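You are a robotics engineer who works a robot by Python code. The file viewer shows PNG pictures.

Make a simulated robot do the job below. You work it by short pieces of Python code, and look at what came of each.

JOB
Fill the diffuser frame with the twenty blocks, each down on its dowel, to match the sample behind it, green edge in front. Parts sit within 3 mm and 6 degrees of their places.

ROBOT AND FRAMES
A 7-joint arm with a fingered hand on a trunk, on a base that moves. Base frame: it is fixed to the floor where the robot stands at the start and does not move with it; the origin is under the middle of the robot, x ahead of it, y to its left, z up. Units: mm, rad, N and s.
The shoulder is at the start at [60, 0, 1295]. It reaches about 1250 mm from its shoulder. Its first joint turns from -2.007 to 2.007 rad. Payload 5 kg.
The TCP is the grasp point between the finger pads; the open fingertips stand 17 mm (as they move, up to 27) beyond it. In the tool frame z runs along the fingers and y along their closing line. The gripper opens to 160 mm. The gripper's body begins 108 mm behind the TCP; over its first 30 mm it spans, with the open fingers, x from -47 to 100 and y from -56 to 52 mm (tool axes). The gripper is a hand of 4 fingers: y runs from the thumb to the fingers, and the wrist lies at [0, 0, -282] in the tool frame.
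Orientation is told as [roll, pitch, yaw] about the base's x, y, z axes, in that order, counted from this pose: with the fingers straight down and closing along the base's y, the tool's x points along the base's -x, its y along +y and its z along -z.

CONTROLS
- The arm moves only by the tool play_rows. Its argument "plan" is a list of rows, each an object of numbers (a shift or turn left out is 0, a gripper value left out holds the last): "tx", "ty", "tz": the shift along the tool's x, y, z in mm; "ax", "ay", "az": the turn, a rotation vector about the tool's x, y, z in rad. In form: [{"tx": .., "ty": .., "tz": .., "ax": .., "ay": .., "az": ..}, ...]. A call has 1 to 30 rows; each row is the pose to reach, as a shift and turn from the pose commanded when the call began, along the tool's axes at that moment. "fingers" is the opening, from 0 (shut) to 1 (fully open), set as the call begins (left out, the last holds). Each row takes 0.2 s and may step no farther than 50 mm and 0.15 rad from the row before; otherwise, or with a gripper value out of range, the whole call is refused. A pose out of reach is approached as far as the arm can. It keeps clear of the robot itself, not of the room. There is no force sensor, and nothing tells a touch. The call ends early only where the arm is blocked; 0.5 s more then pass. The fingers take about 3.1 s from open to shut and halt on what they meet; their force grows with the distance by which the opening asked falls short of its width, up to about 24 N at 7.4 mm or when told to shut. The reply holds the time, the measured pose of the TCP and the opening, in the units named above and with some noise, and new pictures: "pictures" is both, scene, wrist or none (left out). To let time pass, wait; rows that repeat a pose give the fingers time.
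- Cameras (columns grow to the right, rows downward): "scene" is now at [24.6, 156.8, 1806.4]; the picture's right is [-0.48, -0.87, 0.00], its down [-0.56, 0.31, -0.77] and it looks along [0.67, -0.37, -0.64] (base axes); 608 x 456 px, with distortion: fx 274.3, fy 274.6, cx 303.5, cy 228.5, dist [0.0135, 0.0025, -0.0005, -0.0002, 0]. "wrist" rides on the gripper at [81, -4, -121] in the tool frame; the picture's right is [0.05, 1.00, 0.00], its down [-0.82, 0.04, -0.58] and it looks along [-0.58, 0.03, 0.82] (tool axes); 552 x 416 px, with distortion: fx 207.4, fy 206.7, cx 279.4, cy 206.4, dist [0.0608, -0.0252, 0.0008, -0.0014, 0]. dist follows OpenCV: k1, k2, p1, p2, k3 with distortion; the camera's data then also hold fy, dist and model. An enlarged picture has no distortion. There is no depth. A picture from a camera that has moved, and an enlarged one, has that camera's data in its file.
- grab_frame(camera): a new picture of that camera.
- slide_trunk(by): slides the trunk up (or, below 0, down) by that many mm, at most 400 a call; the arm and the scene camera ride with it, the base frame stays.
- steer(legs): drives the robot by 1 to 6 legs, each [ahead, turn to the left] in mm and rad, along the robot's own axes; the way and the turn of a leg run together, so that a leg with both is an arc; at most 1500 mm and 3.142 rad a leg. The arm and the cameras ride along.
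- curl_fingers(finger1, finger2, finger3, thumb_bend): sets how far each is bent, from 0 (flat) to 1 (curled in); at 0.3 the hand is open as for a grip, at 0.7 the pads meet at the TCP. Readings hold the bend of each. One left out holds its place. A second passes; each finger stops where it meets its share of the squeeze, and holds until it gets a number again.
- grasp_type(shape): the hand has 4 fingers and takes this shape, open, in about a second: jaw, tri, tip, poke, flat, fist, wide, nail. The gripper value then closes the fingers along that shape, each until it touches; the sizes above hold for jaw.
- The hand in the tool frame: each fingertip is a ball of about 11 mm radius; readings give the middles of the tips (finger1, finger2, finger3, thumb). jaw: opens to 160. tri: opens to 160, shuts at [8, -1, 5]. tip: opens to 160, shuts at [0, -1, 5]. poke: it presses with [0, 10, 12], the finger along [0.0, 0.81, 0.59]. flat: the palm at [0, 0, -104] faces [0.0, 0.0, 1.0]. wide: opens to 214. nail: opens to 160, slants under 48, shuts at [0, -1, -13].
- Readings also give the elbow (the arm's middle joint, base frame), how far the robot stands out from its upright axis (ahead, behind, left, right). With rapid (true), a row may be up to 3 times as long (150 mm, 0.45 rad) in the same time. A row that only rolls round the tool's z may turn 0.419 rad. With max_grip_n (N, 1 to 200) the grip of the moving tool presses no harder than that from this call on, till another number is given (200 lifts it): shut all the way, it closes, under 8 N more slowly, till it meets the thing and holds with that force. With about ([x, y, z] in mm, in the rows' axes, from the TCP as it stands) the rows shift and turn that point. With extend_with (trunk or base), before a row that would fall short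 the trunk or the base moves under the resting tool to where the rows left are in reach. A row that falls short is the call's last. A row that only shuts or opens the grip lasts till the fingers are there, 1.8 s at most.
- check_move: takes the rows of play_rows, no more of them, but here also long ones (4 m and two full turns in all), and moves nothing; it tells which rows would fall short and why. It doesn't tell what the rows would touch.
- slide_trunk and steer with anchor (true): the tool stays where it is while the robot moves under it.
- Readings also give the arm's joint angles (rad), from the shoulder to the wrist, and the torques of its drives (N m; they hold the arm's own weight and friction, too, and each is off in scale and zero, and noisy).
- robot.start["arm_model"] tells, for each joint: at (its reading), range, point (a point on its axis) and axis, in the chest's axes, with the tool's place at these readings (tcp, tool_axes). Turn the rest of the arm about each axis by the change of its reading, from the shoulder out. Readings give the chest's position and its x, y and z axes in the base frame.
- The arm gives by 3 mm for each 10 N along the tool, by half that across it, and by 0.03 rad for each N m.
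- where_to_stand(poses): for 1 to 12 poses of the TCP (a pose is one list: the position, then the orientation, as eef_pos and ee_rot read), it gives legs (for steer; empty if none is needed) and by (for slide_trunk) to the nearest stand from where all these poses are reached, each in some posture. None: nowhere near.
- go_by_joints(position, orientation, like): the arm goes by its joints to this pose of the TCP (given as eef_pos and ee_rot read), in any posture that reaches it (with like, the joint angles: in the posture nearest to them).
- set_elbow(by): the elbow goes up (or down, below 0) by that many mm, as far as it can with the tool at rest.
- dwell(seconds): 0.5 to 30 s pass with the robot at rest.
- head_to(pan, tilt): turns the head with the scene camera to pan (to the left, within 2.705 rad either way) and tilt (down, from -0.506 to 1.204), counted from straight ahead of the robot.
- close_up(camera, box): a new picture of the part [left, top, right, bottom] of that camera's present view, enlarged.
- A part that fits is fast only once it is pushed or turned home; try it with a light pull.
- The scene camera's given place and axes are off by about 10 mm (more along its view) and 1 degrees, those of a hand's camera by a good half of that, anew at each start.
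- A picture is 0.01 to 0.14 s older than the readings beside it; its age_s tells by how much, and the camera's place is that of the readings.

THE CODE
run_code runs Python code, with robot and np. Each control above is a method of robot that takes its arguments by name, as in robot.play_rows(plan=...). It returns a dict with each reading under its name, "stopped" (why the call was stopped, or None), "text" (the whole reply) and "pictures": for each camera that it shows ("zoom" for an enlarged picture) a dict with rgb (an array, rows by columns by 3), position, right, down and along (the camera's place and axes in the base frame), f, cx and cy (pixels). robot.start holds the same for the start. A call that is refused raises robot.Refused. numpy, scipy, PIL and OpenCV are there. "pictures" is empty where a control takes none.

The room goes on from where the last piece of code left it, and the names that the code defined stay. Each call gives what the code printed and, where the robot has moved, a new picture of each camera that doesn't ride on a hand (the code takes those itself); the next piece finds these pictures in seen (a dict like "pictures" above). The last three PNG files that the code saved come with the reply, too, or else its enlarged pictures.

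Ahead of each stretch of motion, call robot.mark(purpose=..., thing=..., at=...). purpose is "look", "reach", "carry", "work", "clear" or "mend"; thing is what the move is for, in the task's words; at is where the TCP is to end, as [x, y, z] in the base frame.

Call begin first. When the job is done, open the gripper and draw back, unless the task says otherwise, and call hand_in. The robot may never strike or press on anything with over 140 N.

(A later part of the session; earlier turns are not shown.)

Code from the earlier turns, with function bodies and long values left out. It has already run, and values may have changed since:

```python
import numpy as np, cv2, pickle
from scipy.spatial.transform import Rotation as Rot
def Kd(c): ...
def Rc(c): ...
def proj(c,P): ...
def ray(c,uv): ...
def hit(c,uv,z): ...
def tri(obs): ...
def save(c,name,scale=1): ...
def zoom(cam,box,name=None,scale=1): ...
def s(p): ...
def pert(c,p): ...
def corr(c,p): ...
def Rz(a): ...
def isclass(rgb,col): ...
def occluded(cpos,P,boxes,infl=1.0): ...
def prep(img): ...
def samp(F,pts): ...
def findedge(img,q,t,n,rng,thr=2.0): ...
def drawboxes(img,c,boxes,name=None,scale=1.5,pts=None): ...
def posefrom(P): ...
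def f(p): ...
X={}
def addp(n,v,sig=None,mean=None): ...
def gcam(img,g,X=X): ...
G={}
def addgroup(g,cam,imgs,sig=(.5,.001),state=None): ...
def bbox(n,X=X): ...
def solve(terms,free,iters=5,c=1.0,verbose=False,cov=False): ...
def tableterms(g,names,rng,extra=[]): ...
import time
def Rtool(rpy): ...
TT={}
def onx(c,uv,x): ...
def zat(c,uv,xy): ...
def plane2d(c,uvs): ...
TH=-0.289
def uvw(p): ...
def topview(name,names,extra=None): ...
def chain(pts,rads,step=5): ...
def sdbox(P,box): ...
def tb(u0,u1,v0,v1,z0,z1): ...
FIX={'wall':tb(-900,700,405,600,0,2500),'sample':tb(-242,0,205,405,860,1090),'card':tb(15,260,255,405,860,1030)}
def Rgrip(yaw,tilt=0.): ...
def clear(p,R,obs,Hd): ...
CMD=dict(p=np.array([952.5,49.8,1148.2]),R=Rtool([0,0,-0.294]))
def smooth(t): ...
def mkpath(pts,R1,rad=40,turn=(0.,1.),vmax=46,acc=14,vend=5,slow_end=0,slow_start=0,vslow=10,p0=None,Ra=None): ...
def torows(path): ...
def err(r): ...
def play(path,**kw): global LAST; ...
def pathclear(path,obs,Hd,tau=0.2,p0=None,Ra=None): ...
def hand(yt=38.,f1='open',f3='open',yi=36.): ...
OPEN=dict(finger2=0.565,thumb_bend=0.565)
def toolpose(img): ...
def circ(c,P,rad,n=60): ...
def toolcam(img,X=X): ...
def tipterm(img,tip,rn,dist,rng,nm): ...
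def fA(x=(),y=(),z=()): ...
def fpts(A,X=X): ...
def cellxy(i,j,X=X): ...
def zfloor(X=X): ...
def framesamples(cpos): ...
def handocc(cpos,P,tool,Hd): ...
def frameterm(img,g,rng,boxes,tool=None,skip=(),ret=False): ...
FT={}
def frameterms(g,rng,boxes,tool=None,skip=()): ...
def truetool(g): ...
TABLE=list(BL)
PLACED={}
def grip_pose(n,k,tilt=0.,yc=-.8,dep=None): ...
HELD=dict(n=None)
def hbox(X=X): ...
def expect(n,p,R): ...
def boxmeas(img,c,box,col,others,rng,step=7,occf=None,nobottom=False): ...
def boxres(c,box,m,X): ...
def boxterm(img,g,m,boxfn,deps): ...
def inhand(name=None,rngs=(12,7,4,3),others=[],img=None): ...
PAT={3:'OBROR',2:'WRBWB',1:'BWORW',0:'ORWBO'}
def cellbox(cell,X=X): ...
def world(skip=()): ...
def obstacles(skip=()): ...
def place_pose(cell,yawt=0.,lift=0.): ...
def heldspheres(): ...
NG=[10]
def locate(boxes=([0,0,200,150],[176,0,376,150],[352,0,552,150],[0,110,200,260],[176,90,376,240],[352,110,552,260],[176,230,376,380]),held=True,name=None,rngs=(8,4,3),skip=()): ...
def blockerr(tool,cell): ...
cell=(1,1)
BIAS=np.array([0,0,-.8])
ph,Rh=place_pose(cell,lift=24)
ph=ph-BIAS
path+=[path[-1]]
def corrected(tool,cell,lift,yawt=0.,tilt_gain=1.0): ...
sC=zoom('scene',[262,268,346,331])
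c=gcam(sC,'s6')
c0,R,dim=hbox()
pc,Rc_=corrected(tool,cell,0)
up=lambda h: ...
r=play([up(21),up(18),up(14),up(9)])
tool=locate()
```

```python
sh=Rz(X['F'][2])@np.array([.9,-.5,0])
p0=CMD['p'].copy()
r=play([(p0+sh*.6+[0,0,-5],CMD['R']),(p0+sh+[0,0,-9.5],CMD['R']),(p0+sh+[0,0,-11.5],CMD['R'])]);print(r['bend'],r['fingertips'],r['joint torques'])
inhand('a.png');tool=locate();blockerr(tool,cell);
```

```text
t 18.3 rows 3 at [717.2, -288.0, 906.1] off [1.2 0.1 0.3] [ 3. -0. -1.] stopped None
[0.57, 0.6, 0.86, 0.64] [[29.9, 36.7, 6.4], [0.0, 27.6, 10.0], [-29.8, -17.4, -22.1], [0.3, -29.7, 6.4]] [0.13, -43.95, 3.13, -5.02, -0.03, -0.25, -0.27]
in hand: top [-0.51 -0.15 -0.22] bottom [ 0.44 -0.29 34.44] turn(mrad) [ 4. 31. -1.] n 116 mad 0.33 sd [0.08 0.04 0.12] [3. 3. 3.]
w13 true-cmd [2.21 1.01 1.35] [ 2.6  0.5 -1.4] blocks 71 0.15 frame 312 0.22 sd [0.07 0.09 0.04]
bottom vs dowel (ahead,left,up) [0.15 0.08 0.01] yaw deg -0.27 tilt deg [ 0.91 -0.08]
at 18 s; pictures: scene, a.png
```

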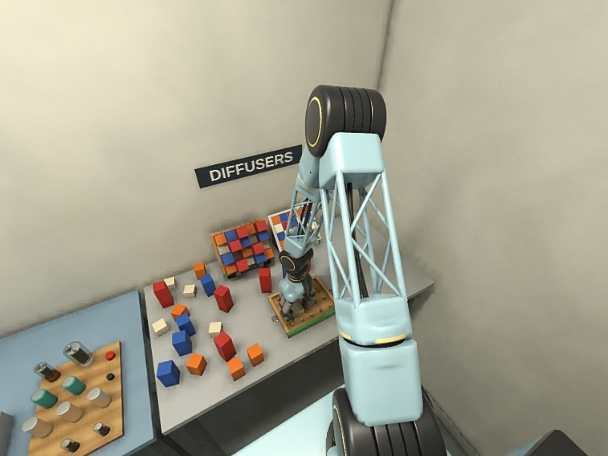

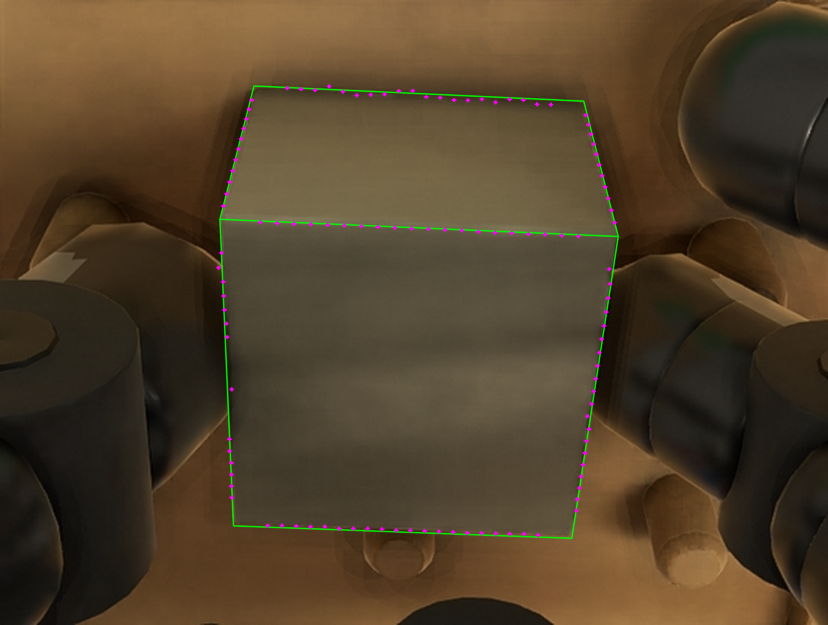

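```python
DEP=dict(W=6.,O=7.,B=7.,R=7.)
def hand(state='open',f1='open',f3='curl',yc=0.):
    yf,zf,yt,zt_=(38.3,6.4,41.1,4.0) if state=='open' else (29,9.7,29.7,6.4)
    d=yf+yc-43;e=36.7+yc-43;t=yt-yc-44
    f2=chain([(0,36,-100),(0,66+.45*d,-56),(0,58+.8*d,-17),(0,43+d,zf)],[16,16,13.5,10.7])
    th=chain([(0,-40,-100),(0,-70-.45*t,-57),(0,-53-.8*t,-24),(0,-44-t,zt_)],[18,18,16,12])
    idl=[chain([(x,y,z) for y,z in ([(36,-100),(37,-46),(7,-22),(-17.4,-22)] if st=='curl' else [(36,-100),(66+.45*e,-56),(58+.8*e,-17),(43+e,6.4)])],[15,15,13,10.7]) for x,st in((30,f1),(-30,f3))]
    palm=np.array([(x,y,z,22) for x in(-28,0,28) for y in(-34,0,32) for z in(-128,-150)])
    cam=np.array([(x,y,z,12) for x in(70,90) for y in(-12,4) for z in(-120,-135)]+[(-50,y,z,14) for y in(-8,8) for z in(-150,-175)])
    wr=chain([(0,0,-170),(0,0,-230),(0,0,-282)],[45,50,60],15)
    return np.concatenate([f2,th]+idl+[palm,cam,wr])
_hand=hand
def hand(state='open',f1='open',f3='curl',yc=0.):
    return _hand(state if isinstance(state,str) else 'shut',f1,f3,yc)
def obstacles(skip=(),dowels=True):
    o=world(skip);o.update(FIX);o['frame']=(np.r_[X['F'][:2],X['zt'][0]+9.5],Rz(X['F'][2]),np.array([189,230,19.]))
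    for i in range(5):
        for j in range(4):
            if (i,j) not in PLACED and (i,j) not in skip: o['d%d%d'%(i,j)]=(np.r_[cellxy(i,j),zfloor()+8],Rz(X['F'][2]),np.array([8.5,8.5,16.]))
    return o
def clears(poses,obs,Hd):
    P=np.array([p+Hd[:,:3]@R.T for p,R in poses]);lo=P.reshape(-1,3).min(0)-70;hi=P.reshape(-1,3).max(0)+70;out={}
    for n,b in obs.items():
        r_=np.linalg.norm(b[2])/2
        if (b[0]+r_<lo).any() or (b[0]-r_>hi).any(): out[n]=60.;continue
        out[n]=float((sdbox(P,b)-Hd[:,3]).min())
    return out
def lagged(path,p0,Ra,tau=.17):
    p=p0.copy();R=Ra;pa=p0;out=[]
    for pb,Rb in path+[path[-1]]*2:
        rv=Rot.from_matrix(Rb@Ra.T).as_rotvec()
        for f_ in(1/3,2/3,1):
            pc=pa+(pb-pa)*f_;Rc_=Rot.from_rotvec(rv*f_).as_matrix()@Ra;k=1-np.exp(-.2/3/tau)
            p=p+(pc-p)*k;R=Rot.from_rotvec(Rot.from_matrix(Rc_@R.T).as_rotvec()*k).as_matrix()@R
            out+=[(p,R),(pc,Rc_)]
        pa,Ra=pb,Rb
    return out
def route(p1,R1,obs,Hd,want=13,slow_end=12,slow_start=8,h0min=25,h1min=25):
    p0,Ra=CMD['p'],CMD['R'];c0=clears([(p0,Ra)],obs,Hd);c1=clears([(p1,R1)],obs,Hd)
    # what a plain vertical lift or descent leaves is all that can be asked
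    v0=clears([(p0+[0,0,h],Ra) for h in range(0,120,4)],obs,Hd);v1=clears([(p1+[0,0,h],R1) for h in range(0,120,4)],obs,Hd)
    need={n:min(want,v0[n]-(.3 if v0[n]<2 else 1.2),v1[n]-(.3 if v1[n]<2 else 1.2)) for n in obs}
    cands=[]
    for h0 in range(h0min,260,20):
        for h1 in range(h1min,260,20):
            if abs((p0[2]+h0)-(p1[2]+h1))>110: continue
            for fr_ in(.55,.3): cands.append((h0+h1+(0 if fr_>.5 else 30)+.2*abs(p0[2]+h0-p1[2]-h1),h0,h1,fr_))
    cands.sort();A=np.r_[Hd[Hd[:,2]>-140]]
    for _,h0,h1,fr_ in cands:
        # quick test of the straight leg
        leg=[(p0+[0,0,h0]+(p1+[0,0,h1]-p0-[0,0,h0])*t,Rot.from_rotvec(Rot.from_matrix(R1@Ra.T).as_rotvec()*t).as_matrix()@Ra) for t in np.linspace(0,1,14)]
        q=clears(leg,obs,A[::2])
        if any(q[n]<need[n] for n in obs): continue
        path=mkpath([p0+[0,0,h0],p1+[0,0,h1],p1],R1,rad=[h0*fr_,h1*fr_],turn=(max(h0*(1-fr_),2),-h1*(1-fr_*.6)),slow_end=slow_end,slow_start=slow_start,vslow=12)
        q=clears(lagged(path,p0,Ra),obs,Hd)
        if all(q[n]>=need[n] for n in obs):
            w_=sorted(q,key=q.get)[:4];print('route',h0,h1,fr_,'rows',len(path),{n:round(q[n],1) for n in w_});return path
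    raise RuntimeError('no route')
def options(names,cells,ks=(0,1,-1),tilts=(-.14,-.07,0,.07,.14,.21),yawts=(0,-np.pi/2,np.pi/2),skip=()):
    for n in names:
        for k in ks:
            for tl in tilts:
                p,R,yaw=grip_pose(n,k,tl);ob=obstacles((n,)+tuple(skip));q=clears([(p+[0,0,h],R) for h in(0,10,25,45)],ob,hand());w_=min(q,key=q.get)
                if q[w_]<3: continue
                expect(n,p,R);out=[]
                for cell in cells:
                    for yt in yawts:
                        pp,RR=place_pose(cell,yt);ob=obstacles((n,cell)+tuple(skip));d=min(min(clears([(pp,RR)],ob,hand(st)).values()) for st in('open','shut'))
                        if d>0: out.append('%d%d@%d:%.0f'%(*cell,np.degrees(yt),d))
                print(n,'k',k,'yaw %4.0f tilt %.2f'%(np.degrees(yaw-TH),tl),'%.1f'%q[w_],w_,'|',' '.join(out))
def release(cell):
    robot.mark(purpose='clear',thing='block on its dowel',at=CMD['p'].tolist())
    r=robot.curl_fingers(**OPEN);print('released',r['t'],r['bend'],r['fingertips'])
    PLACED[cell]=HELD['n'];addp('P%d%d'%cell,np.zeros(4),[.25,.25,.015,.3])
release(cell)
inhand();tool=locate(held=False);blockerr(tool,cell);print(X['P11'])
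t0=time.time()
options(['W4','W3','W2','W1'],[(0,2),(3,2),(4,1),(2,0)],tilts=(0,.07,.14,.21));print(time.time()-t0)
```

```text
released 19.6 [0.57, 0.57, 0.86, 0.48] [[29.9, 36.7, 6.4], [0.2, 35.6, 8.9], [-29.8, -17.4, -22.1], [0.2, -60.4, 5.9]]
in hand: top [0.1  1.43 1.1 ] bottom [ 1.17  1.2  35.76] turn(mrad) [ 7. 34. -4.] n 122 mad 0.26 sd [0.08 0.03 0.11] [3. 2. 2.]
w14 true-cmd [ 2.24 -0.47  2.8 ] [ 5.3 -2.5 -1.8] blocks 189 0.21 frame 289 0.24 sd [0.07 0.08 0.04]
bottom vs dowel (ahead,left,up) [-0.02  0.29  0.15] yaw deg -0.12 tilt deg [ 0.99 -0.11]
[ 0.106  0.165 -0.003  0.231]
W4 k -1 yaw -113 tilt 0.00 7.5 R2 | 02@0:2 20@90:2
W4 k -1 yaw -113 tilt 0.07 9.6 R2 | 02@0:2 20@90:2
W4 k -1 yaw -113 tilt 0.14 11.7 R2 | 02@0:2 02@-90:0 41@90:0 20@0:0 20@90:2
W4 k -1 yaw -113 tilt 0.21 13.8 R2 | 02@0:2 02@-90:0 41@90:0 20@0:0 20@90:2
W3 k 1 yaw  102 tilt 0.00 6.7 B2 | 02@0:2 20@90:2
W3 k -1 yaw  -78 tilt 0.00 5.4 O2 | 02@0:2 20@90:2
W3 k -1 yaw  -78 tilt 0.07 7.3 O2 | 02@0:2 20@90:2
W3 k -1 yaw  -78 tilt 0.14 9.4 O2 | 02@0:2 02@-90:0 41@90:0 20@0:0 20@90:2
W3 k -1 yaw  -78 tilt 0.21 11.6 O2 | 02@0:2 02@-90:0 41@90:0 20@0:0 20@90:2
W2 k 1 yaw   68 tilt 0.00 4.5 O1 | 02@0:2 20@90:2
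W2 k -1 yaw -112 tilt 0.00 3.7 O1 | 02@0:2 20@90:2
W2 k -1 yaw -112 tilt 0.07 5.6 O1 | 02@0:2 20@90:2
W2 k -1 yaw -112 tilt 0.14 7.4 O1 | 02@0:2 02@-90:0 41@90:0 20@0:0 20@90:2
W2 k -1 yaw -112 tilt 0.21 9.4 O1 | 02@0:2 02@-90:0 41@90:0 20@0:0 20@90:2
W1 k 0 yaw   -8 tilt 0.14 7.0 R1 | 02@0:2 02@-90:0 41@90:0 20@0:0 20@90:2
1.6431241035461426
at 20 s; pictures: scene, 136_zoom.png, 137_zoom.png, 138_zoom.png
```

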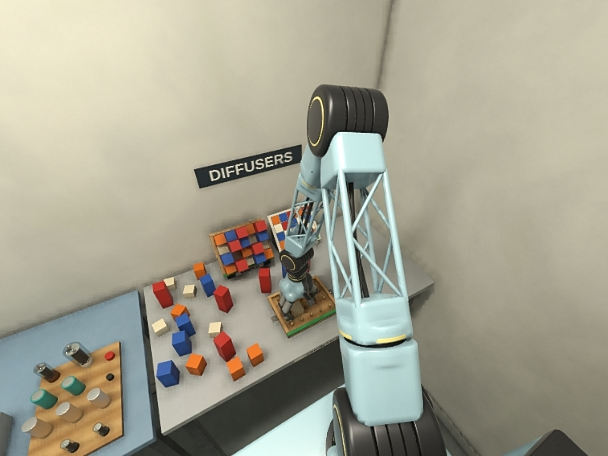

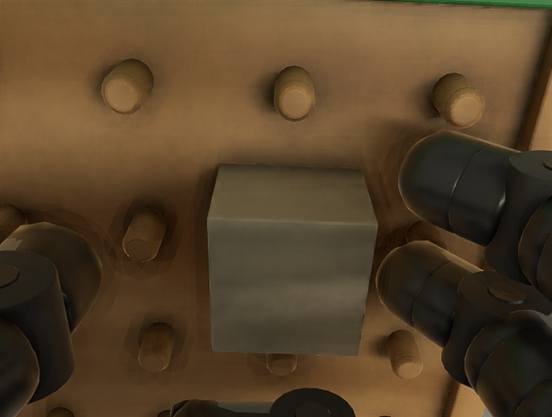

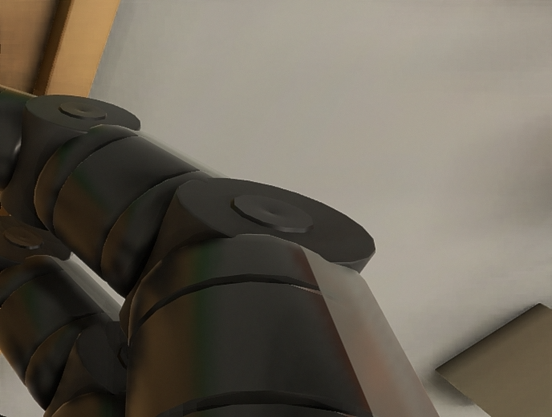

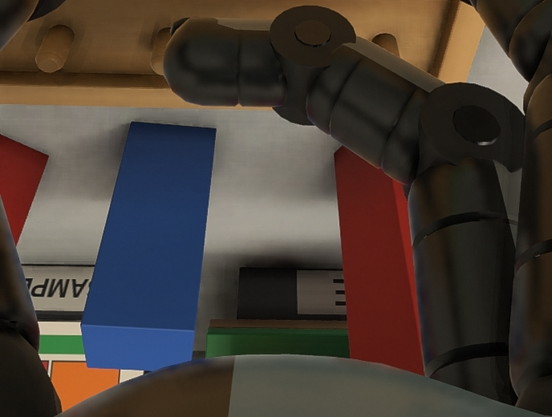

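```python
DEP['W']=4.4
print(LAST['joint angles'])
def blank(): save(np.zeros((8,8,3),np.uint8),'a.png')
SG=[10]
def survey(name=None,boxes=([140,255,250,337.5],[145,315,255,397.5],[215,250,325,332.5],[215,300,325,382.5]),rngs=(4,3)):
    """checks the blocks on the table against the scene camera"""
    SG[0]+=1;g='s%d'%SG[0];addgroup(g,'scene',[zoom('scene',b) for b in boxes],(1,.001))
    for rng in rngs:
        T=tableterms(g,TABLE,rng,[cellbox(c) for c in PLACED]);solve(T,['d'+g],iters=2,c=rng/4)
    out={}
    for n in TABLE:
        rr=[t[1](X) for t in T if n in t[0]];rr=np.concatenate(rr) if rr else np.zeros(0);out[n]='%d'%(np.abs(rr)<.8).sum()+('/%.1f'%np.median(abs(rr)) if len(rr) else '')
    print(g,X['d'+g][:3].round(1),out)
    if name:
        im=zoom('scene',[140,235,360,400]);drawboxes(im,gcam(im,g),list(world().values()),name)
def reach(n,k,tilt,yc=0.,bias=(0.5,0,-.3),**kw):
    p,R,yaw=grip_pose(n,k,tilt,yc=yc-.6);ob=obstacles((n,)+kw.pop('skip',()));ob['self']=bbox(n)
    path=route(p-np.array(bias),R,ob,hand(yc=yc),**kw)
    ck=robot.check_move(plan=torows(path[:30]))['text']
    if 'every row is in reach' not in ck: print(ck);raise RuntimeError('reach')
    robot.mark(purpose='reach',thing=dict(W='white',O='orange',B='blue',R='red')[n[0]]+' block',at=p.tolist())
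    r=play(path);print(r['bend'],r['fingertips'],r['joint angles'])
    expect(n,p,R);print('want top',HELD['top'].round(1));inhand('a.png',rngs=(20,12,7,4,3))
survey()
reach('W4',-1,.14)
save(robot.grab_frame(camera='wrist')['pictures']['wrist'],'b.png',1.5)
```

```text
[0.386, 0.756, 0.202, 2.215, -0.663, 0.215, -1.155]
s11 [ 0.1  0.3 -0.1] {'R1': '87/0.1', 'W1': '35/0.1', 'W2': '51/0.1', 'O1': '34/0.1', 'B1': '56/0.1', 'R2': '189/0.1', 'O2': '51/0.1', 'B2': '63/0.2', 'W3': '77/0.1', 'W4': '126/0.1', 'B3': '90/0.1', 'B4': '80/0.1', 'O3': '80/0.1', 'R3': '179/0.1', 'O4': '91/0.1', 'R4': '74/0.1', 'B5': '19/0.1', 'O5': '72/0.1', 'R5': '9/0.2'}
route 25 105 0.55 rows 20 {'d01': 1.2, 'd00': 2.1, 'd21': 2.1, 'P11': 6.1}
t 24.0 rows 20 at [873.0, -29.8, 894.7] off [ 0.3 -1.1 -1.8] [1. 2. 0.] stopped None
[0.57, 0.56, 0.86, 0.56] [[29.9, 36.7, 6.4], [-0.7, 37.5, 6.5], [-29.8, -17.4, -22.1], [0.6, -40.2, 3.7]] [-0.567, 0.887, -0.246, 1.887, 0.197, 0.492, 0.616]
want top [-0.6 -0.6  0.8]
in hand: top [-0.19 -2.33  0.55] bottom [ 4.38 -2.29 34.91] turn(mrad) [-1. -8.  1.] n 118 mad 0.17 sd [0.08 0.03 0.11] [3. 3. 2.]
at 24 s; pictures: scene, a.png, b.png
```

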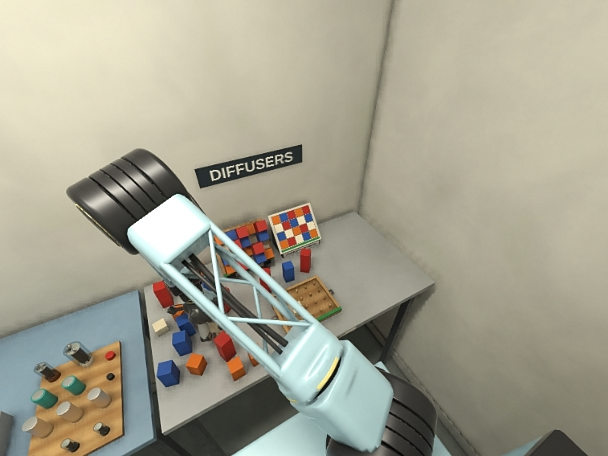

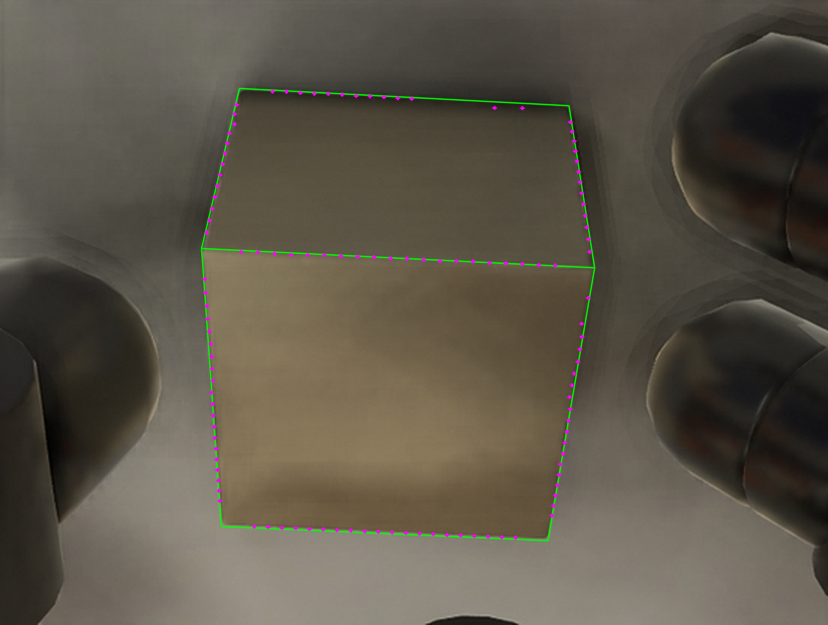

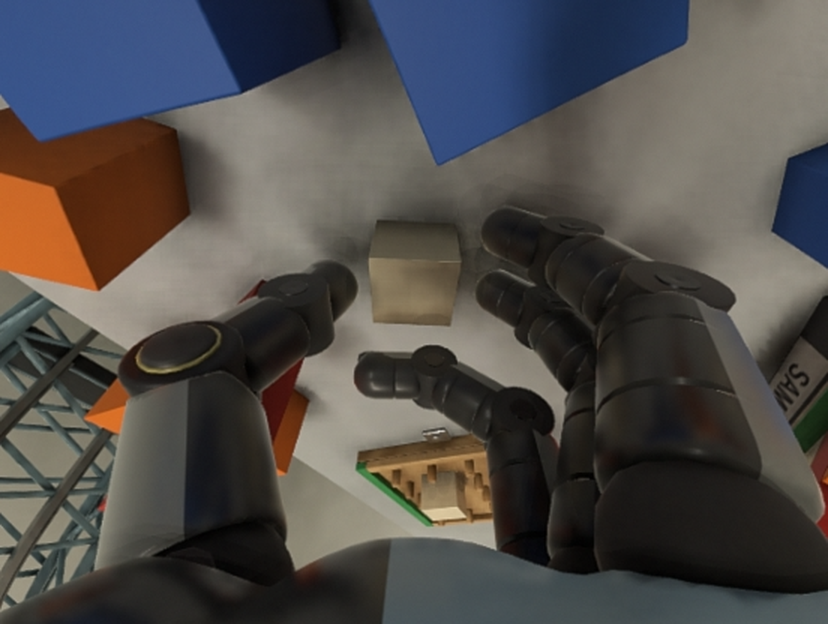

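```python
samp1=zoom('scene',[200,195,330,292]);samp2=zoom('scene',[195,215,285,283]);SAMPG='s%d'%SG[0]
def grip(n):
    r=robot.curl_fingers(finger2=0.7+HELD.get('df',0),thumb_bend=0.7-HELD.get('dt',0));print('gripped',r['t'],r['bend'],r['fingertips'])
    inhand('a.png',rngs=(14,7,4,3));TABLE.remove(n)
def neighbours(cell):
    i,j=cell;return [((dj,-di),X['H'+PAT[j+dj][i+di]][0],(i+di,j+dj)) for di in(-1,0,1) for dj in(-1,0,1) if (i+di,j+dj) in PLACED and (di or dj)]
def stages(cell):
    """for each neighbour's top edge: its height, and the offset (ahead,left) with which it is passed"""
    nb=neighbours(cell);gap=X['fp'][0]-X['S'][0]-.1;out=[]
    g=np.arange(-2,2.01,.125);DX,DY=np.meshgrid(g,g,indexing='ij')
    def marg(d,c):
        k=X['P%d%d'%c];e=np.r_[k[:2],0]@Rz(X['F'][2]);m=[gap+s_*(e[a]-D_) for a,(s_,D_) in enumerate(zip(d,(DX,DY))) if s_];return np.max(m,axis=0)
    for L in sorted({round(h) for d,h,c in nb},reverse=True):
        now=np.min([marg(d,c) for d,h,c in nb if round(h)==L],axis=0)
        old=[marg(d,c) for d,h,c in nb if round(h)>L];pen=np.min(old,axis=0)<-.05 if old else np.zeros(DX.shape,bool)
        sc=np.minimum(now,2.6)-.15*np.hypot(DX,DY)-100*pen;k=np.unravel_index(sc.argmax(),sc.shape)
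        out.append((float(L),np.array([DX[k],DY[k]]),float(now[k])))
    return out+[(16.,np.zeros(2),2.)]
FB=dict(b=np.array([1.8,.6,.3]))
def carry(cell,yawt=0.,yc=0.,**kw):
    st=stages(cell);L,off,m=st[0];print('stages',[(a,b.round(1).tolist(),round(c,1)) for a,b,c in st])
    ph,Rh=place_pose(cell,yawt,L+7);ph=ph+Rz(X['F'][2])@np.r_[off,0]-FB['b']
    pp,RR=place_pose(cell,yawt);ob=obstacles((cell,));q={s_:clears([(pp,RR)],ob,hand(s_,yc=yc)) for s_ in('open','shut')};print('clear at seat',{s_:(round(min(v.values()),1),min(v,key=v.get)) for s_,v in q.items()})
    ob=obstacles();ob['table']=tb(-600,600,-200,400,800,X['zt'][0])
    kw.setdefault('h1min',15)
    path=route(ph,Rh,ob,np.r_[hand('shut',yc=yc),heldspheres()],slow_end=6,**kw);path+=[path[-1]]
    ck=robot.check_move(plan=torows(path[:30]))['text']
    if 'every row is in reach' not in ck: print(ck);raise RuntimeError('reach')
    robot.mark(purpose='carry',thing=dict(W='white',O='orange',B='blue',R='red')[HELD['n'][0]]+' block to its dowel',at=pp.tolist())
    r=play(path);print(r['bend'],r['fingertips'],r['joint angles']);HELD.update(cell=cell,yawt=yawt)
    inhand('a.png');tool=locate(name='b.png');blockerr(tool,cell);return tool
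grip('W4')
for c_ in[(0,2),(3,2),(4,1),(2,0)]:
    for yt in(0,-np.pi/2):
        pp,RR=place_pose(c_,yt);q=clears([(pp,RR)],obstacles((c_,)),hand('shut'));q2=clears([(pp,RR)],obstacles((c_,)),hand());print(c_,yt,[(n,round(q[n],1),round(q2[n],1)) for n in sorted(q,key=q.get)[:4]])
save(samp1,'b.png',1.5);save(samp2,'c.png',1.5)
```

```text
gripped 25.3 [0.57, 0.54, 0.86, 0.7] [[30.8, 37.2, 6.0], [0.0, 41.2, 11.1], [-29.8, -17.4, -22.1], [0.3, -12.8, 4.3]]
in hand: top [-0.18 -1.16 -2.17] bottom [ 4.28 -4.87 32.01] turn(mrad) [107. -10. -11.] n 37 mad 0.08 sd [0.18 0.3  0.3 ] [34.  3. 17.]
(0, 2) 0 [('d12', -0.3, -3.7), ('frame', 4.0, 5.1), ('P11', 6.0, 6.2), ('d13', 25.5, 24.8)]
(0, 2) -1.5707963267948966 [('d01', -0.3, -3.7), ('d03', 0.8, 3.7), ('frame', 4.0, 5.1), ('P11', 7.8, 8.0)]
(3, 2) 0 [('d42', -0.3, -3.7), ('d22', 0.8, 3.7), ('d21', 2.2, 2.2), ('frame', 4.0, 5.1)]
(3, 2) -1.5707963267948966 [('d31', -0.3, -3.7), ('d33', 0.8, 3.7), ('d23', 2.2, 2.2), ('frame', 4.0, 5.1)]
(4, 1) 0 [('d31', 0.8, 3.7), ('d30', 2.2, 2.2), ('frame', 4.0, 6.1), ('d40', 26.3, 26.3)]
(4, 1) -1.5707963267948966 [('d40', -0.3, -3.7), ('d42', 0.8, 3.7), ('d32', 2.2, 2.2), ('frame', 4.0, 5.1)]
(2, 0) 0 [('d30', -0.3, -3.7), ('d10', 0.8, 3.7), ('frame', 4.0, 5.1), ('P11', 9.1, 9.6)]
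(2, 0) -1.5707963267948966 [('P11', -18.4, -18.4), ('d21', 0.8, 3.7), ('frame', 4.0, 6.1), ('d10', 26.3, 26.3)]
at 25 s; pictures: scene, a.png, b.png, c.png
```

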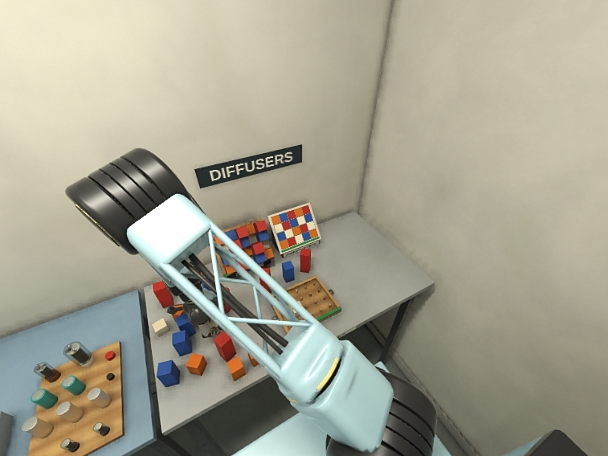

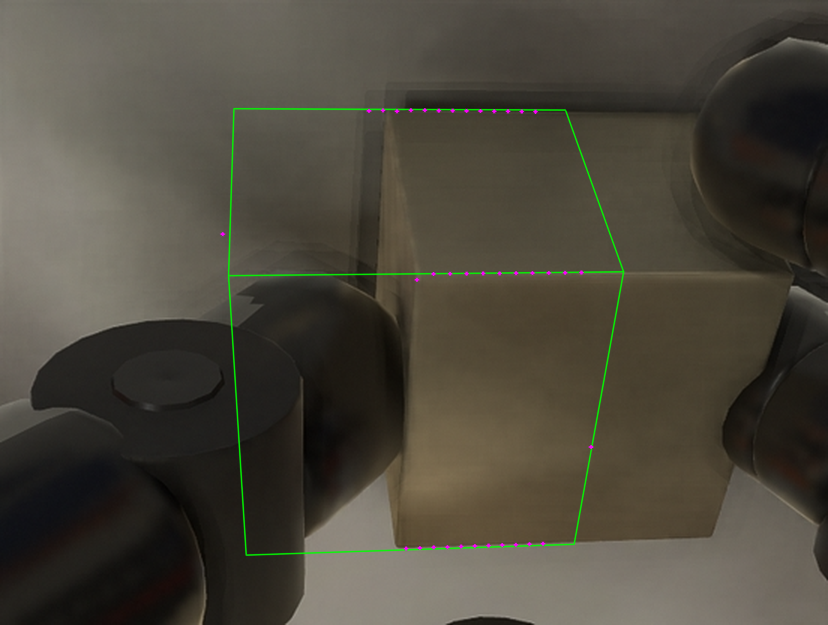

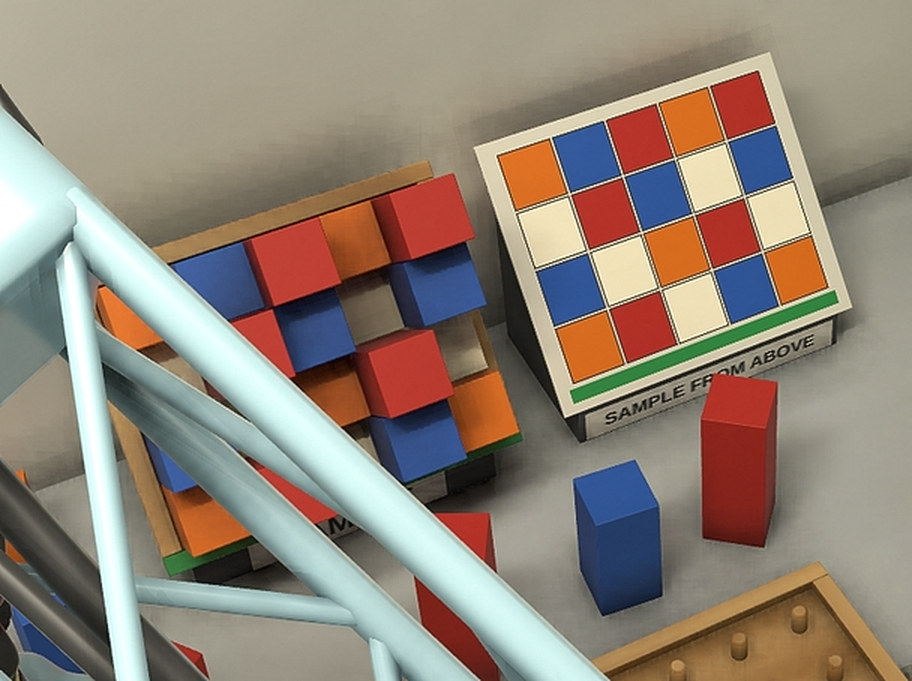

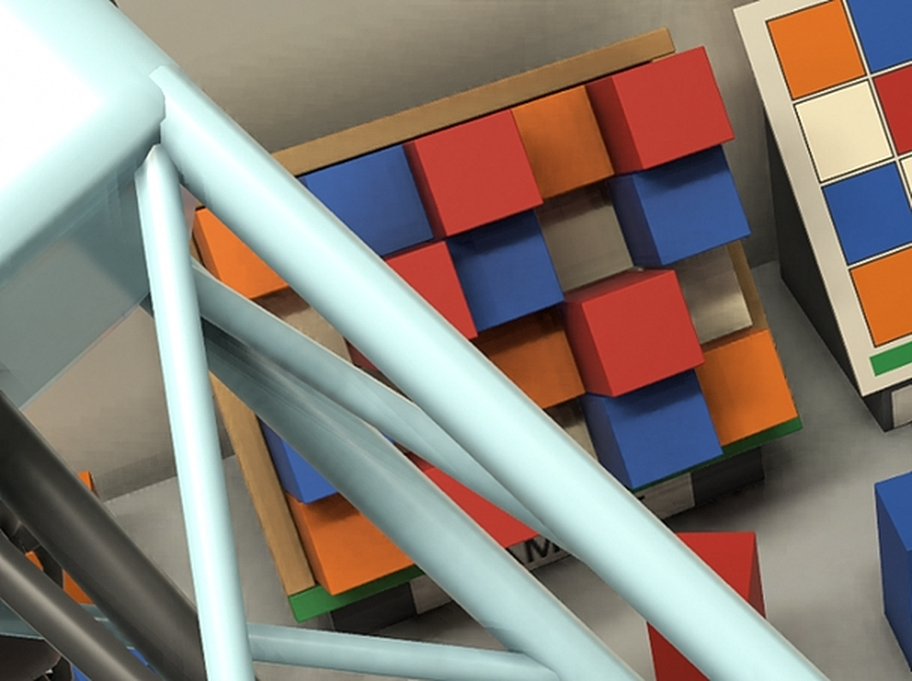

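```python
r=robot.dwell(seconds=0.5);print(r['t'],r['bend'],r['fingertips'],r['eef_pos'],r['width'])
p,R,yaw=grip_pose('W4',-1,.14,yc=-.6);expect('W4',p,R);X['hb'][1]=17
z=zoom('wrist',[215,125,385,253]);inhand('a.png',rngs=(14,7,4,3),img=z);save(z,'b.png',1.5)
sz=zoom('scene',[180,295,250,348],'c.png',1.5)
```

```text
25.8 [0.57, 0.57, 0.86, 0.69] [[30.8, 37.2, 6.0], [0.4, 34.8, 10.4], [-29.8, -17.4, -22.1], [0.0, -19.8, 6.9]] [872.7, -30.1, 895.5] 48.8
in hand: top [-1.13 16.11  2.8 ] bottom [ 2.65 15.22 37.25] turn(mrad) [ 26. -31.  -3.] n 51 mad 0.13 sd [0.17 0.41 0.27] [26.  4. 16.]
at 26 s; pictures: scene, a.png, b.png, c.png
```

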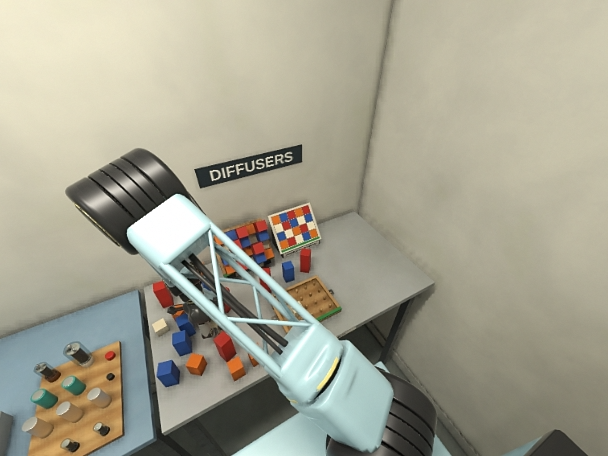

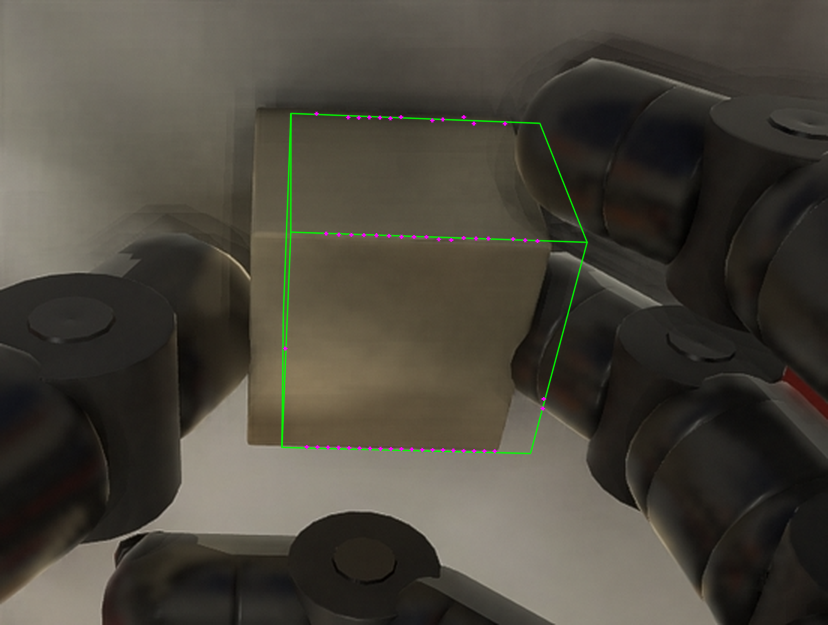

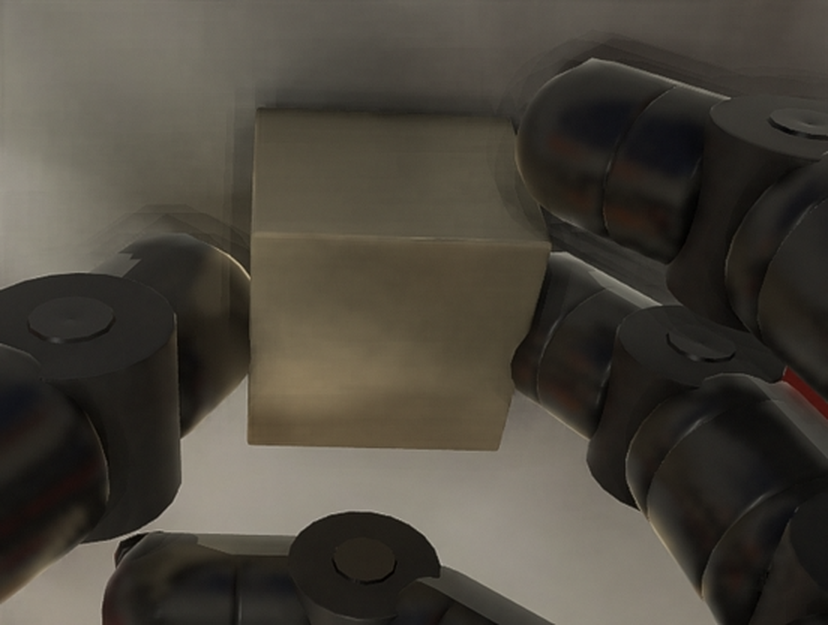

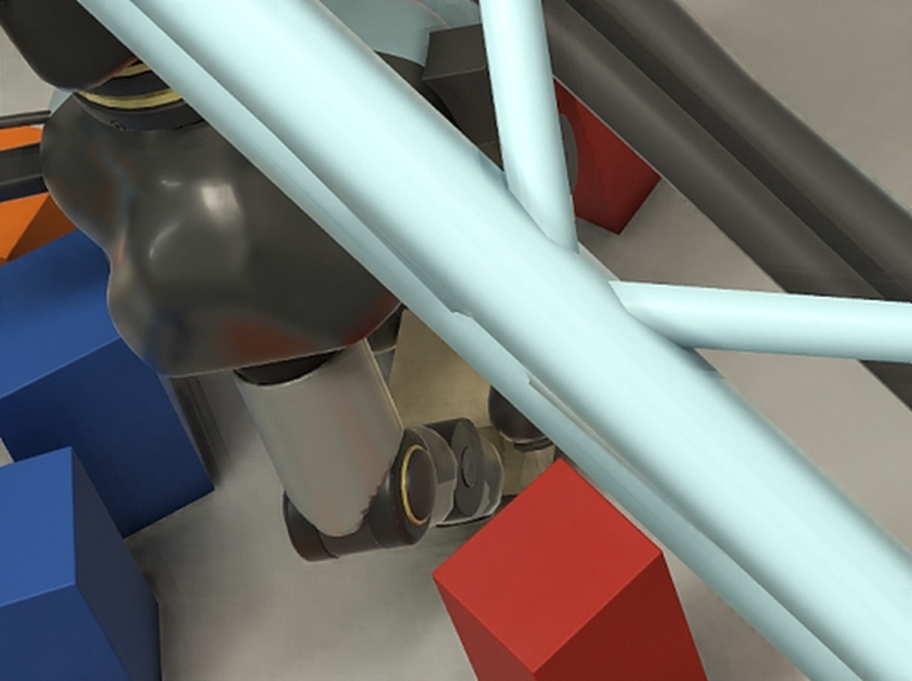

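```python
robot.mark(purpose='mend',thing='grip on the white block',at=CMD['p'].tolist())
r=robot.curl_fingers(thumb_bend=0.635);print(r['t'],r['bend'],r['fingertips'],r['eef_pos'],r['width'])
def guess(r):
    f=r['fingertips'];c0,R,dim=hbox();X['hb'][1]+=(f[1][1]+f[3][1])/2+.5-(c0+R[:,2]*dim[2]/2)[1]
expect('W4',p,R);guess(r)
z=zoom('wrist',[215,125,385,253]);inhand('a.png',rngs=(20,14,7,4,3),img=z);
```

```text
26.9 [0.57, 0.57, 0.86, 0.63] [[30.8, 37.2, 6.0], [0.5, 36.0, 11.1], [-29.8, -17.4, -22.1], [-0.7, -27.1, 5.5]] [872.6, -30.0, 895.0] 56.0
in hand: top [-0.17  7.52  0.84] bottom [ 4.26  7.55 35.23] turn(mrad) [  0. -12.   7.] n 110 mad 0.14 sd [0.11 0.04 0.15] [5. 3. 3.]
at 27 s; pictures: scene, a.png
```

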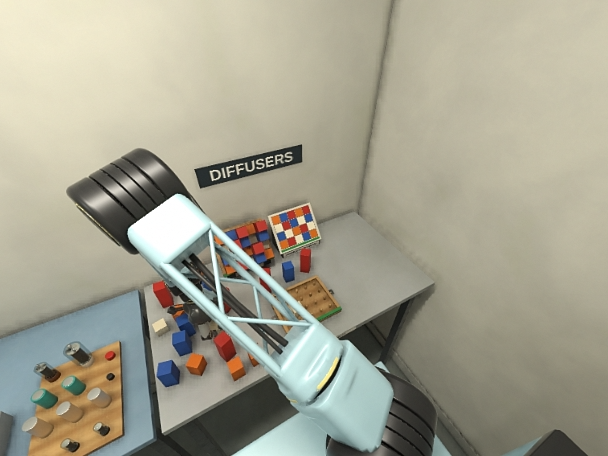

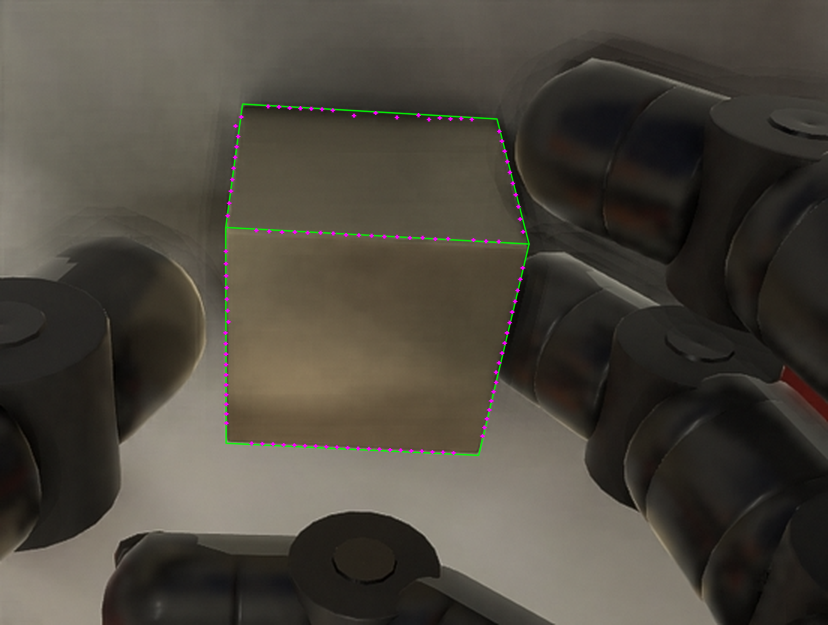

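```python
r=robot.curl_fingers(finger2=0.64,thumb_bend=0.64);print(r['t'],r['bend'],r['fingertips'],r['eef_pos'],r['width'])
expect('W4',p,R);guess(r)
z=zoom('wrist',[215,125,385,253]);inhand('a.png',rngs=(20,14,7,4,3),img=z);
```

```text
28.0 [0.57, 0.59, 0.86, 0.63] [[30.8, 37.2, 6.0], [0.3, 30.9, 9.5], [-29.8, -17.4, -22.1], [0.1, -23.9, 3.6]] [872.4, -29.3, 895.5] 53.2
in hand: top [-0.23  5.39 -0.22] bottom [ 4.07  4.33 34.17] turn(mrad) [ 31. -16.   5.] n 109 mad 0.29 sd [0.11 0.05 0.16] [5. 3. 3.]
at 28 s; pictures: scene, a.png
```

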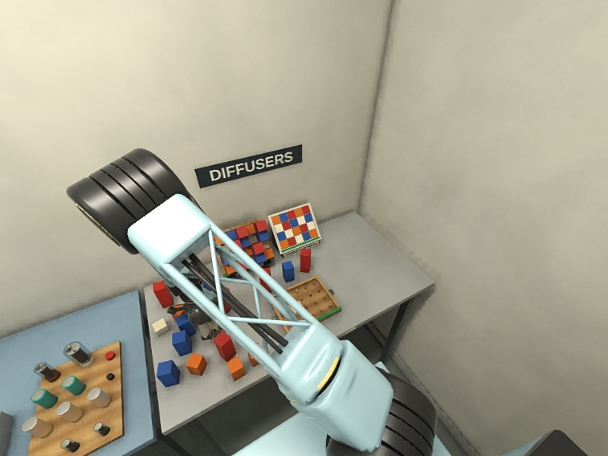

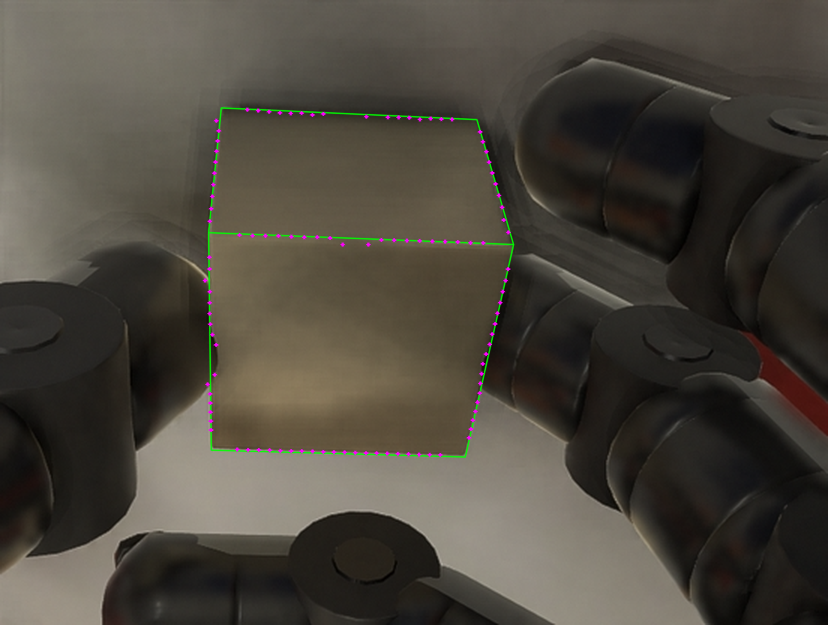

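```python
TIPNOW=dict(f=r['fingertips'])
def hand(state='open',f1='open',f3='curl',yc=0.):
    if state=='open': yf,zf,yt,zt_=38.3+yc,6.4,41.1-yc,4.0
    else: f=TIPNOW['f'];yf,zf,yt,zt_=f[1][1],f[1][2],-f[3][1],f[3][2]
    d=yf-43;e=36.7+yc-43;t=yt-44
    f2=chain([(0,36,-100),(0,66+.45*d,-56),(0,58+.8*d,-17),(0,43+d,zf)],[16,16,13.5,10.7])
    th=chain([(0,-40,-100),(0,-70-.45*t,-57),(0,-53-.8*t,-24),(0,-44-t,zt_)],[18,18,16,12])
    idl=[chain([(x,y,z) for y,z in ([(36,-100),(37,-46),(7,-22),(-17.4,-22)] if st=='curl' else [(36,-100),(66+.45*e,-56),(58+.8*e,-17),(43+e,6.4)])],[15,15,13,10.7]) for x,st in((30,f1),(-30,f3))]
    palm=np.array([(x,y,z,22) for x in(-28,0,28) for y in(-34,0,32) for z in(-128,-150)])
    cam=np.array([(x,y,z,12) for x in(70,90) for y in(-12,4) for z in(-120,-135)]+[(-50,y,z,14) for y in(-8,8) for z in(-150,-175)])
    wr=chain([(0,0,-170),(0,0,-230),(0,0,-282)],[45,50,60],15)
    return np.concatenate([f2,th]+idl+[palm,cam,wr])
tool=carry((4,1),-np.pi/2)
```

```text
stages [(16.0, [0.0, 0.0], 2.0)]
clear at seat {'open': (1.1, 'd40'), 'shut': (2.2, 'd32')}
route 105 15 0.55 rows 16 {'table': 1.1, 'd41': 6.2, 'P11': 14.6, 'R2': 14.9}
t 31.6 rows 17 at [678.9, -402.5, 930.7] off [2.8 1.3 1.1] [ 1.  2. -3.] stopped None
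[0.57, 0.59, 0.86, 0.64] [[30.8, 37.2, 6.0], [-0.4, 31.6, 9.1], [-29.8, -17.4, -22.1], [-0.7, -23.0, 3.3]] [0.269, 0.714, -0.124, 2.185, -0.136, 0.178, -0.239]
in hand: top [-0.16  6.58 -0.63] bottom [ 4.31  4.82 33.71] turn(mrad) [ 52. -11.   6.] n 123 mad 0.11 sd [0.07 0.03 0.11] [3. 2. 2.]
w15 true-cmd [4.95 0.36 0.57] [ 2.1  2.6 -1.6] blocks 82 0.08 frame 295 0.19 sd [0.12 0.13 0.08]
bottom vs dowel (ahead,left,up) [ 3.45  1.   23.7 ] yaw deg -0.28 tilt deg [ 1.36 -0.35]
at 32 s; pictures: scene, a.png, b.png
```

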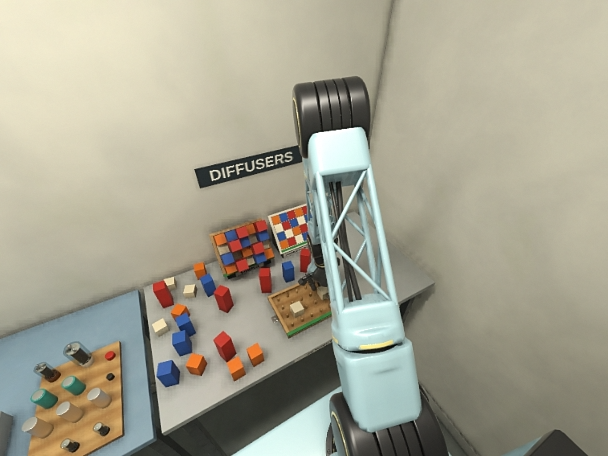

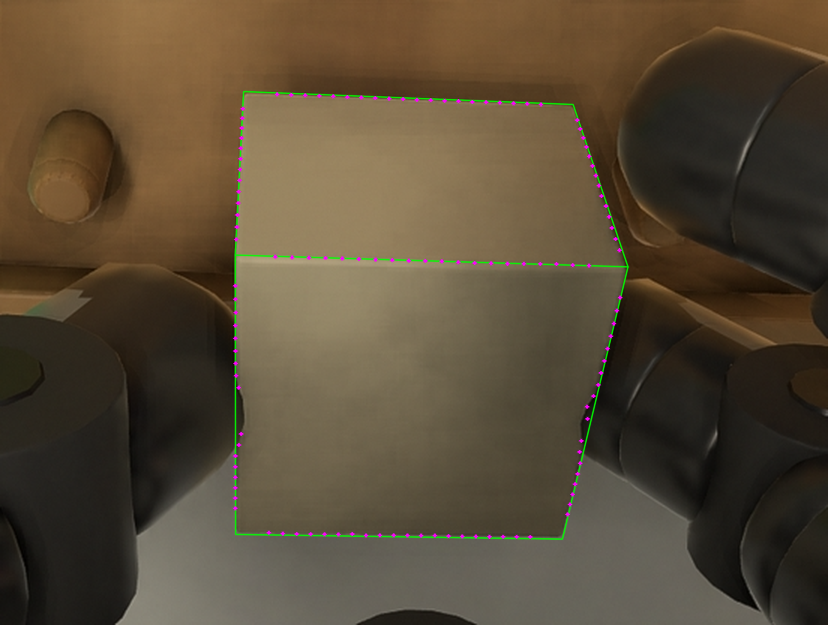

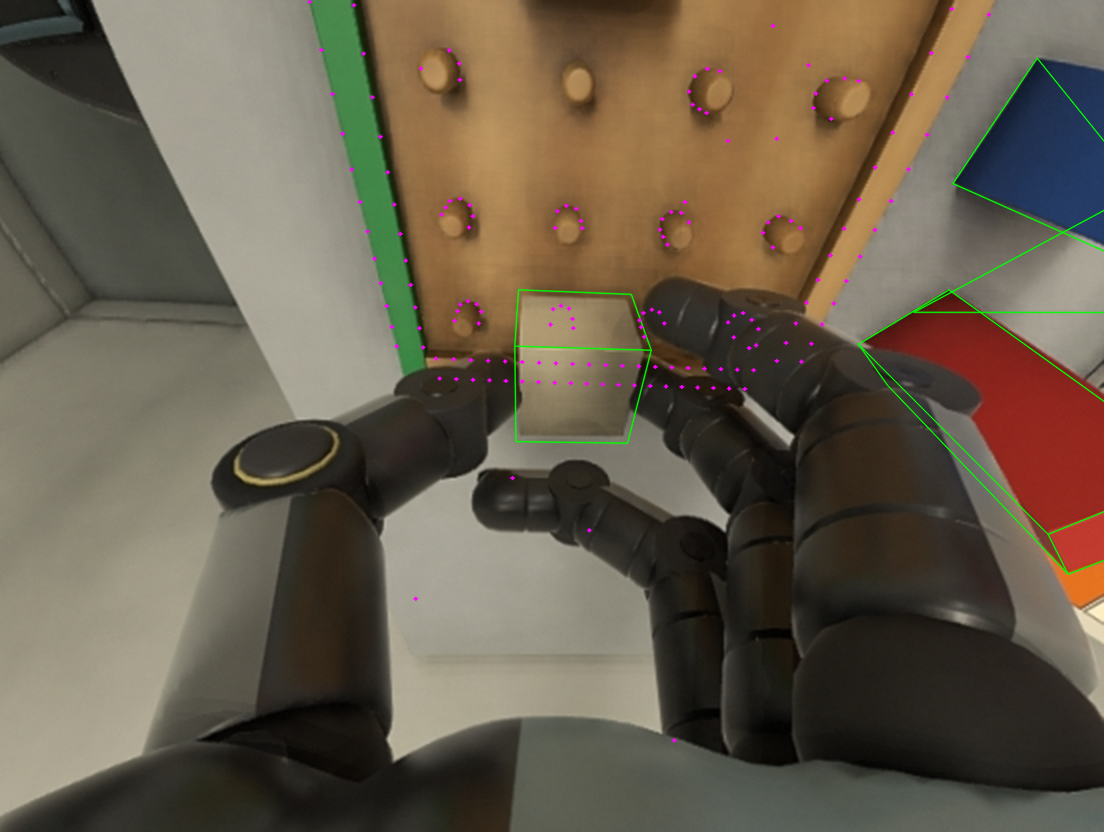

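```python
def nudge(tool,lift,off=(0,0),n=2):
    cell=HELD['cell'];pc,Rc_=corrected(tool,cell,lift,HELD['yawt']);pc=pc+Rz(X['F'][2])@np.r_[off,0]
    p0=CMD['p'].copy();rv=Rot.from_matrix(Rc_@CMD['R'].T).as_rotvec();Ra=CMD['R'].copy()
    r=play([(p0+(pc-p0)*t,Rot.from_rotvec(rv*t).as_matrix()@Ra) for t in np.arange(1,n+1)/n]);TIPNOW['f']=r['fingertips']
    inhand('a.png');tool=locate();blockerr(tool,cell);return tool
tool=nudge(tool,19);print(LAST['fingertips'],LAST['joint angles'])
```

```text
t 32.3 rows 2 at [672.0, -404.0, 924.4] off [ 0.2 -0.6 -0.4] [ 3. -1.  4.] stopped None
in hand: top [-0.72  6.63 -0.44] bottom [ 4.5   4.88 33.79] turn(mrad) [52. 11.  5.] n 123 mad 0.15 sd [0.07 0.04 0.11] [3. 2. 2.]
w16 true-cmd [ 1.73 -1.02  3.35] [5.5 2.5 4.5] blocks 71 1.64 frame 220 0.61 sd [0.17 0.18 0.13]
bottom vs dowel (ahead,left,up) [-2.65 -1.91 21.67] yaw deg 0.44 tilt deg [ 0.04 -1.45]
[[30.8, 37.2, 6.0], [-0.4, 31.6, 9.1], [-29.8, -17.4, -22.1], [-0.7, -23.0, 3.3]] [0.279, 0.717, -0.124, 2.21, -0.143, 0.12, -0.246]
at 32 s; pictures: scene, a.png
```

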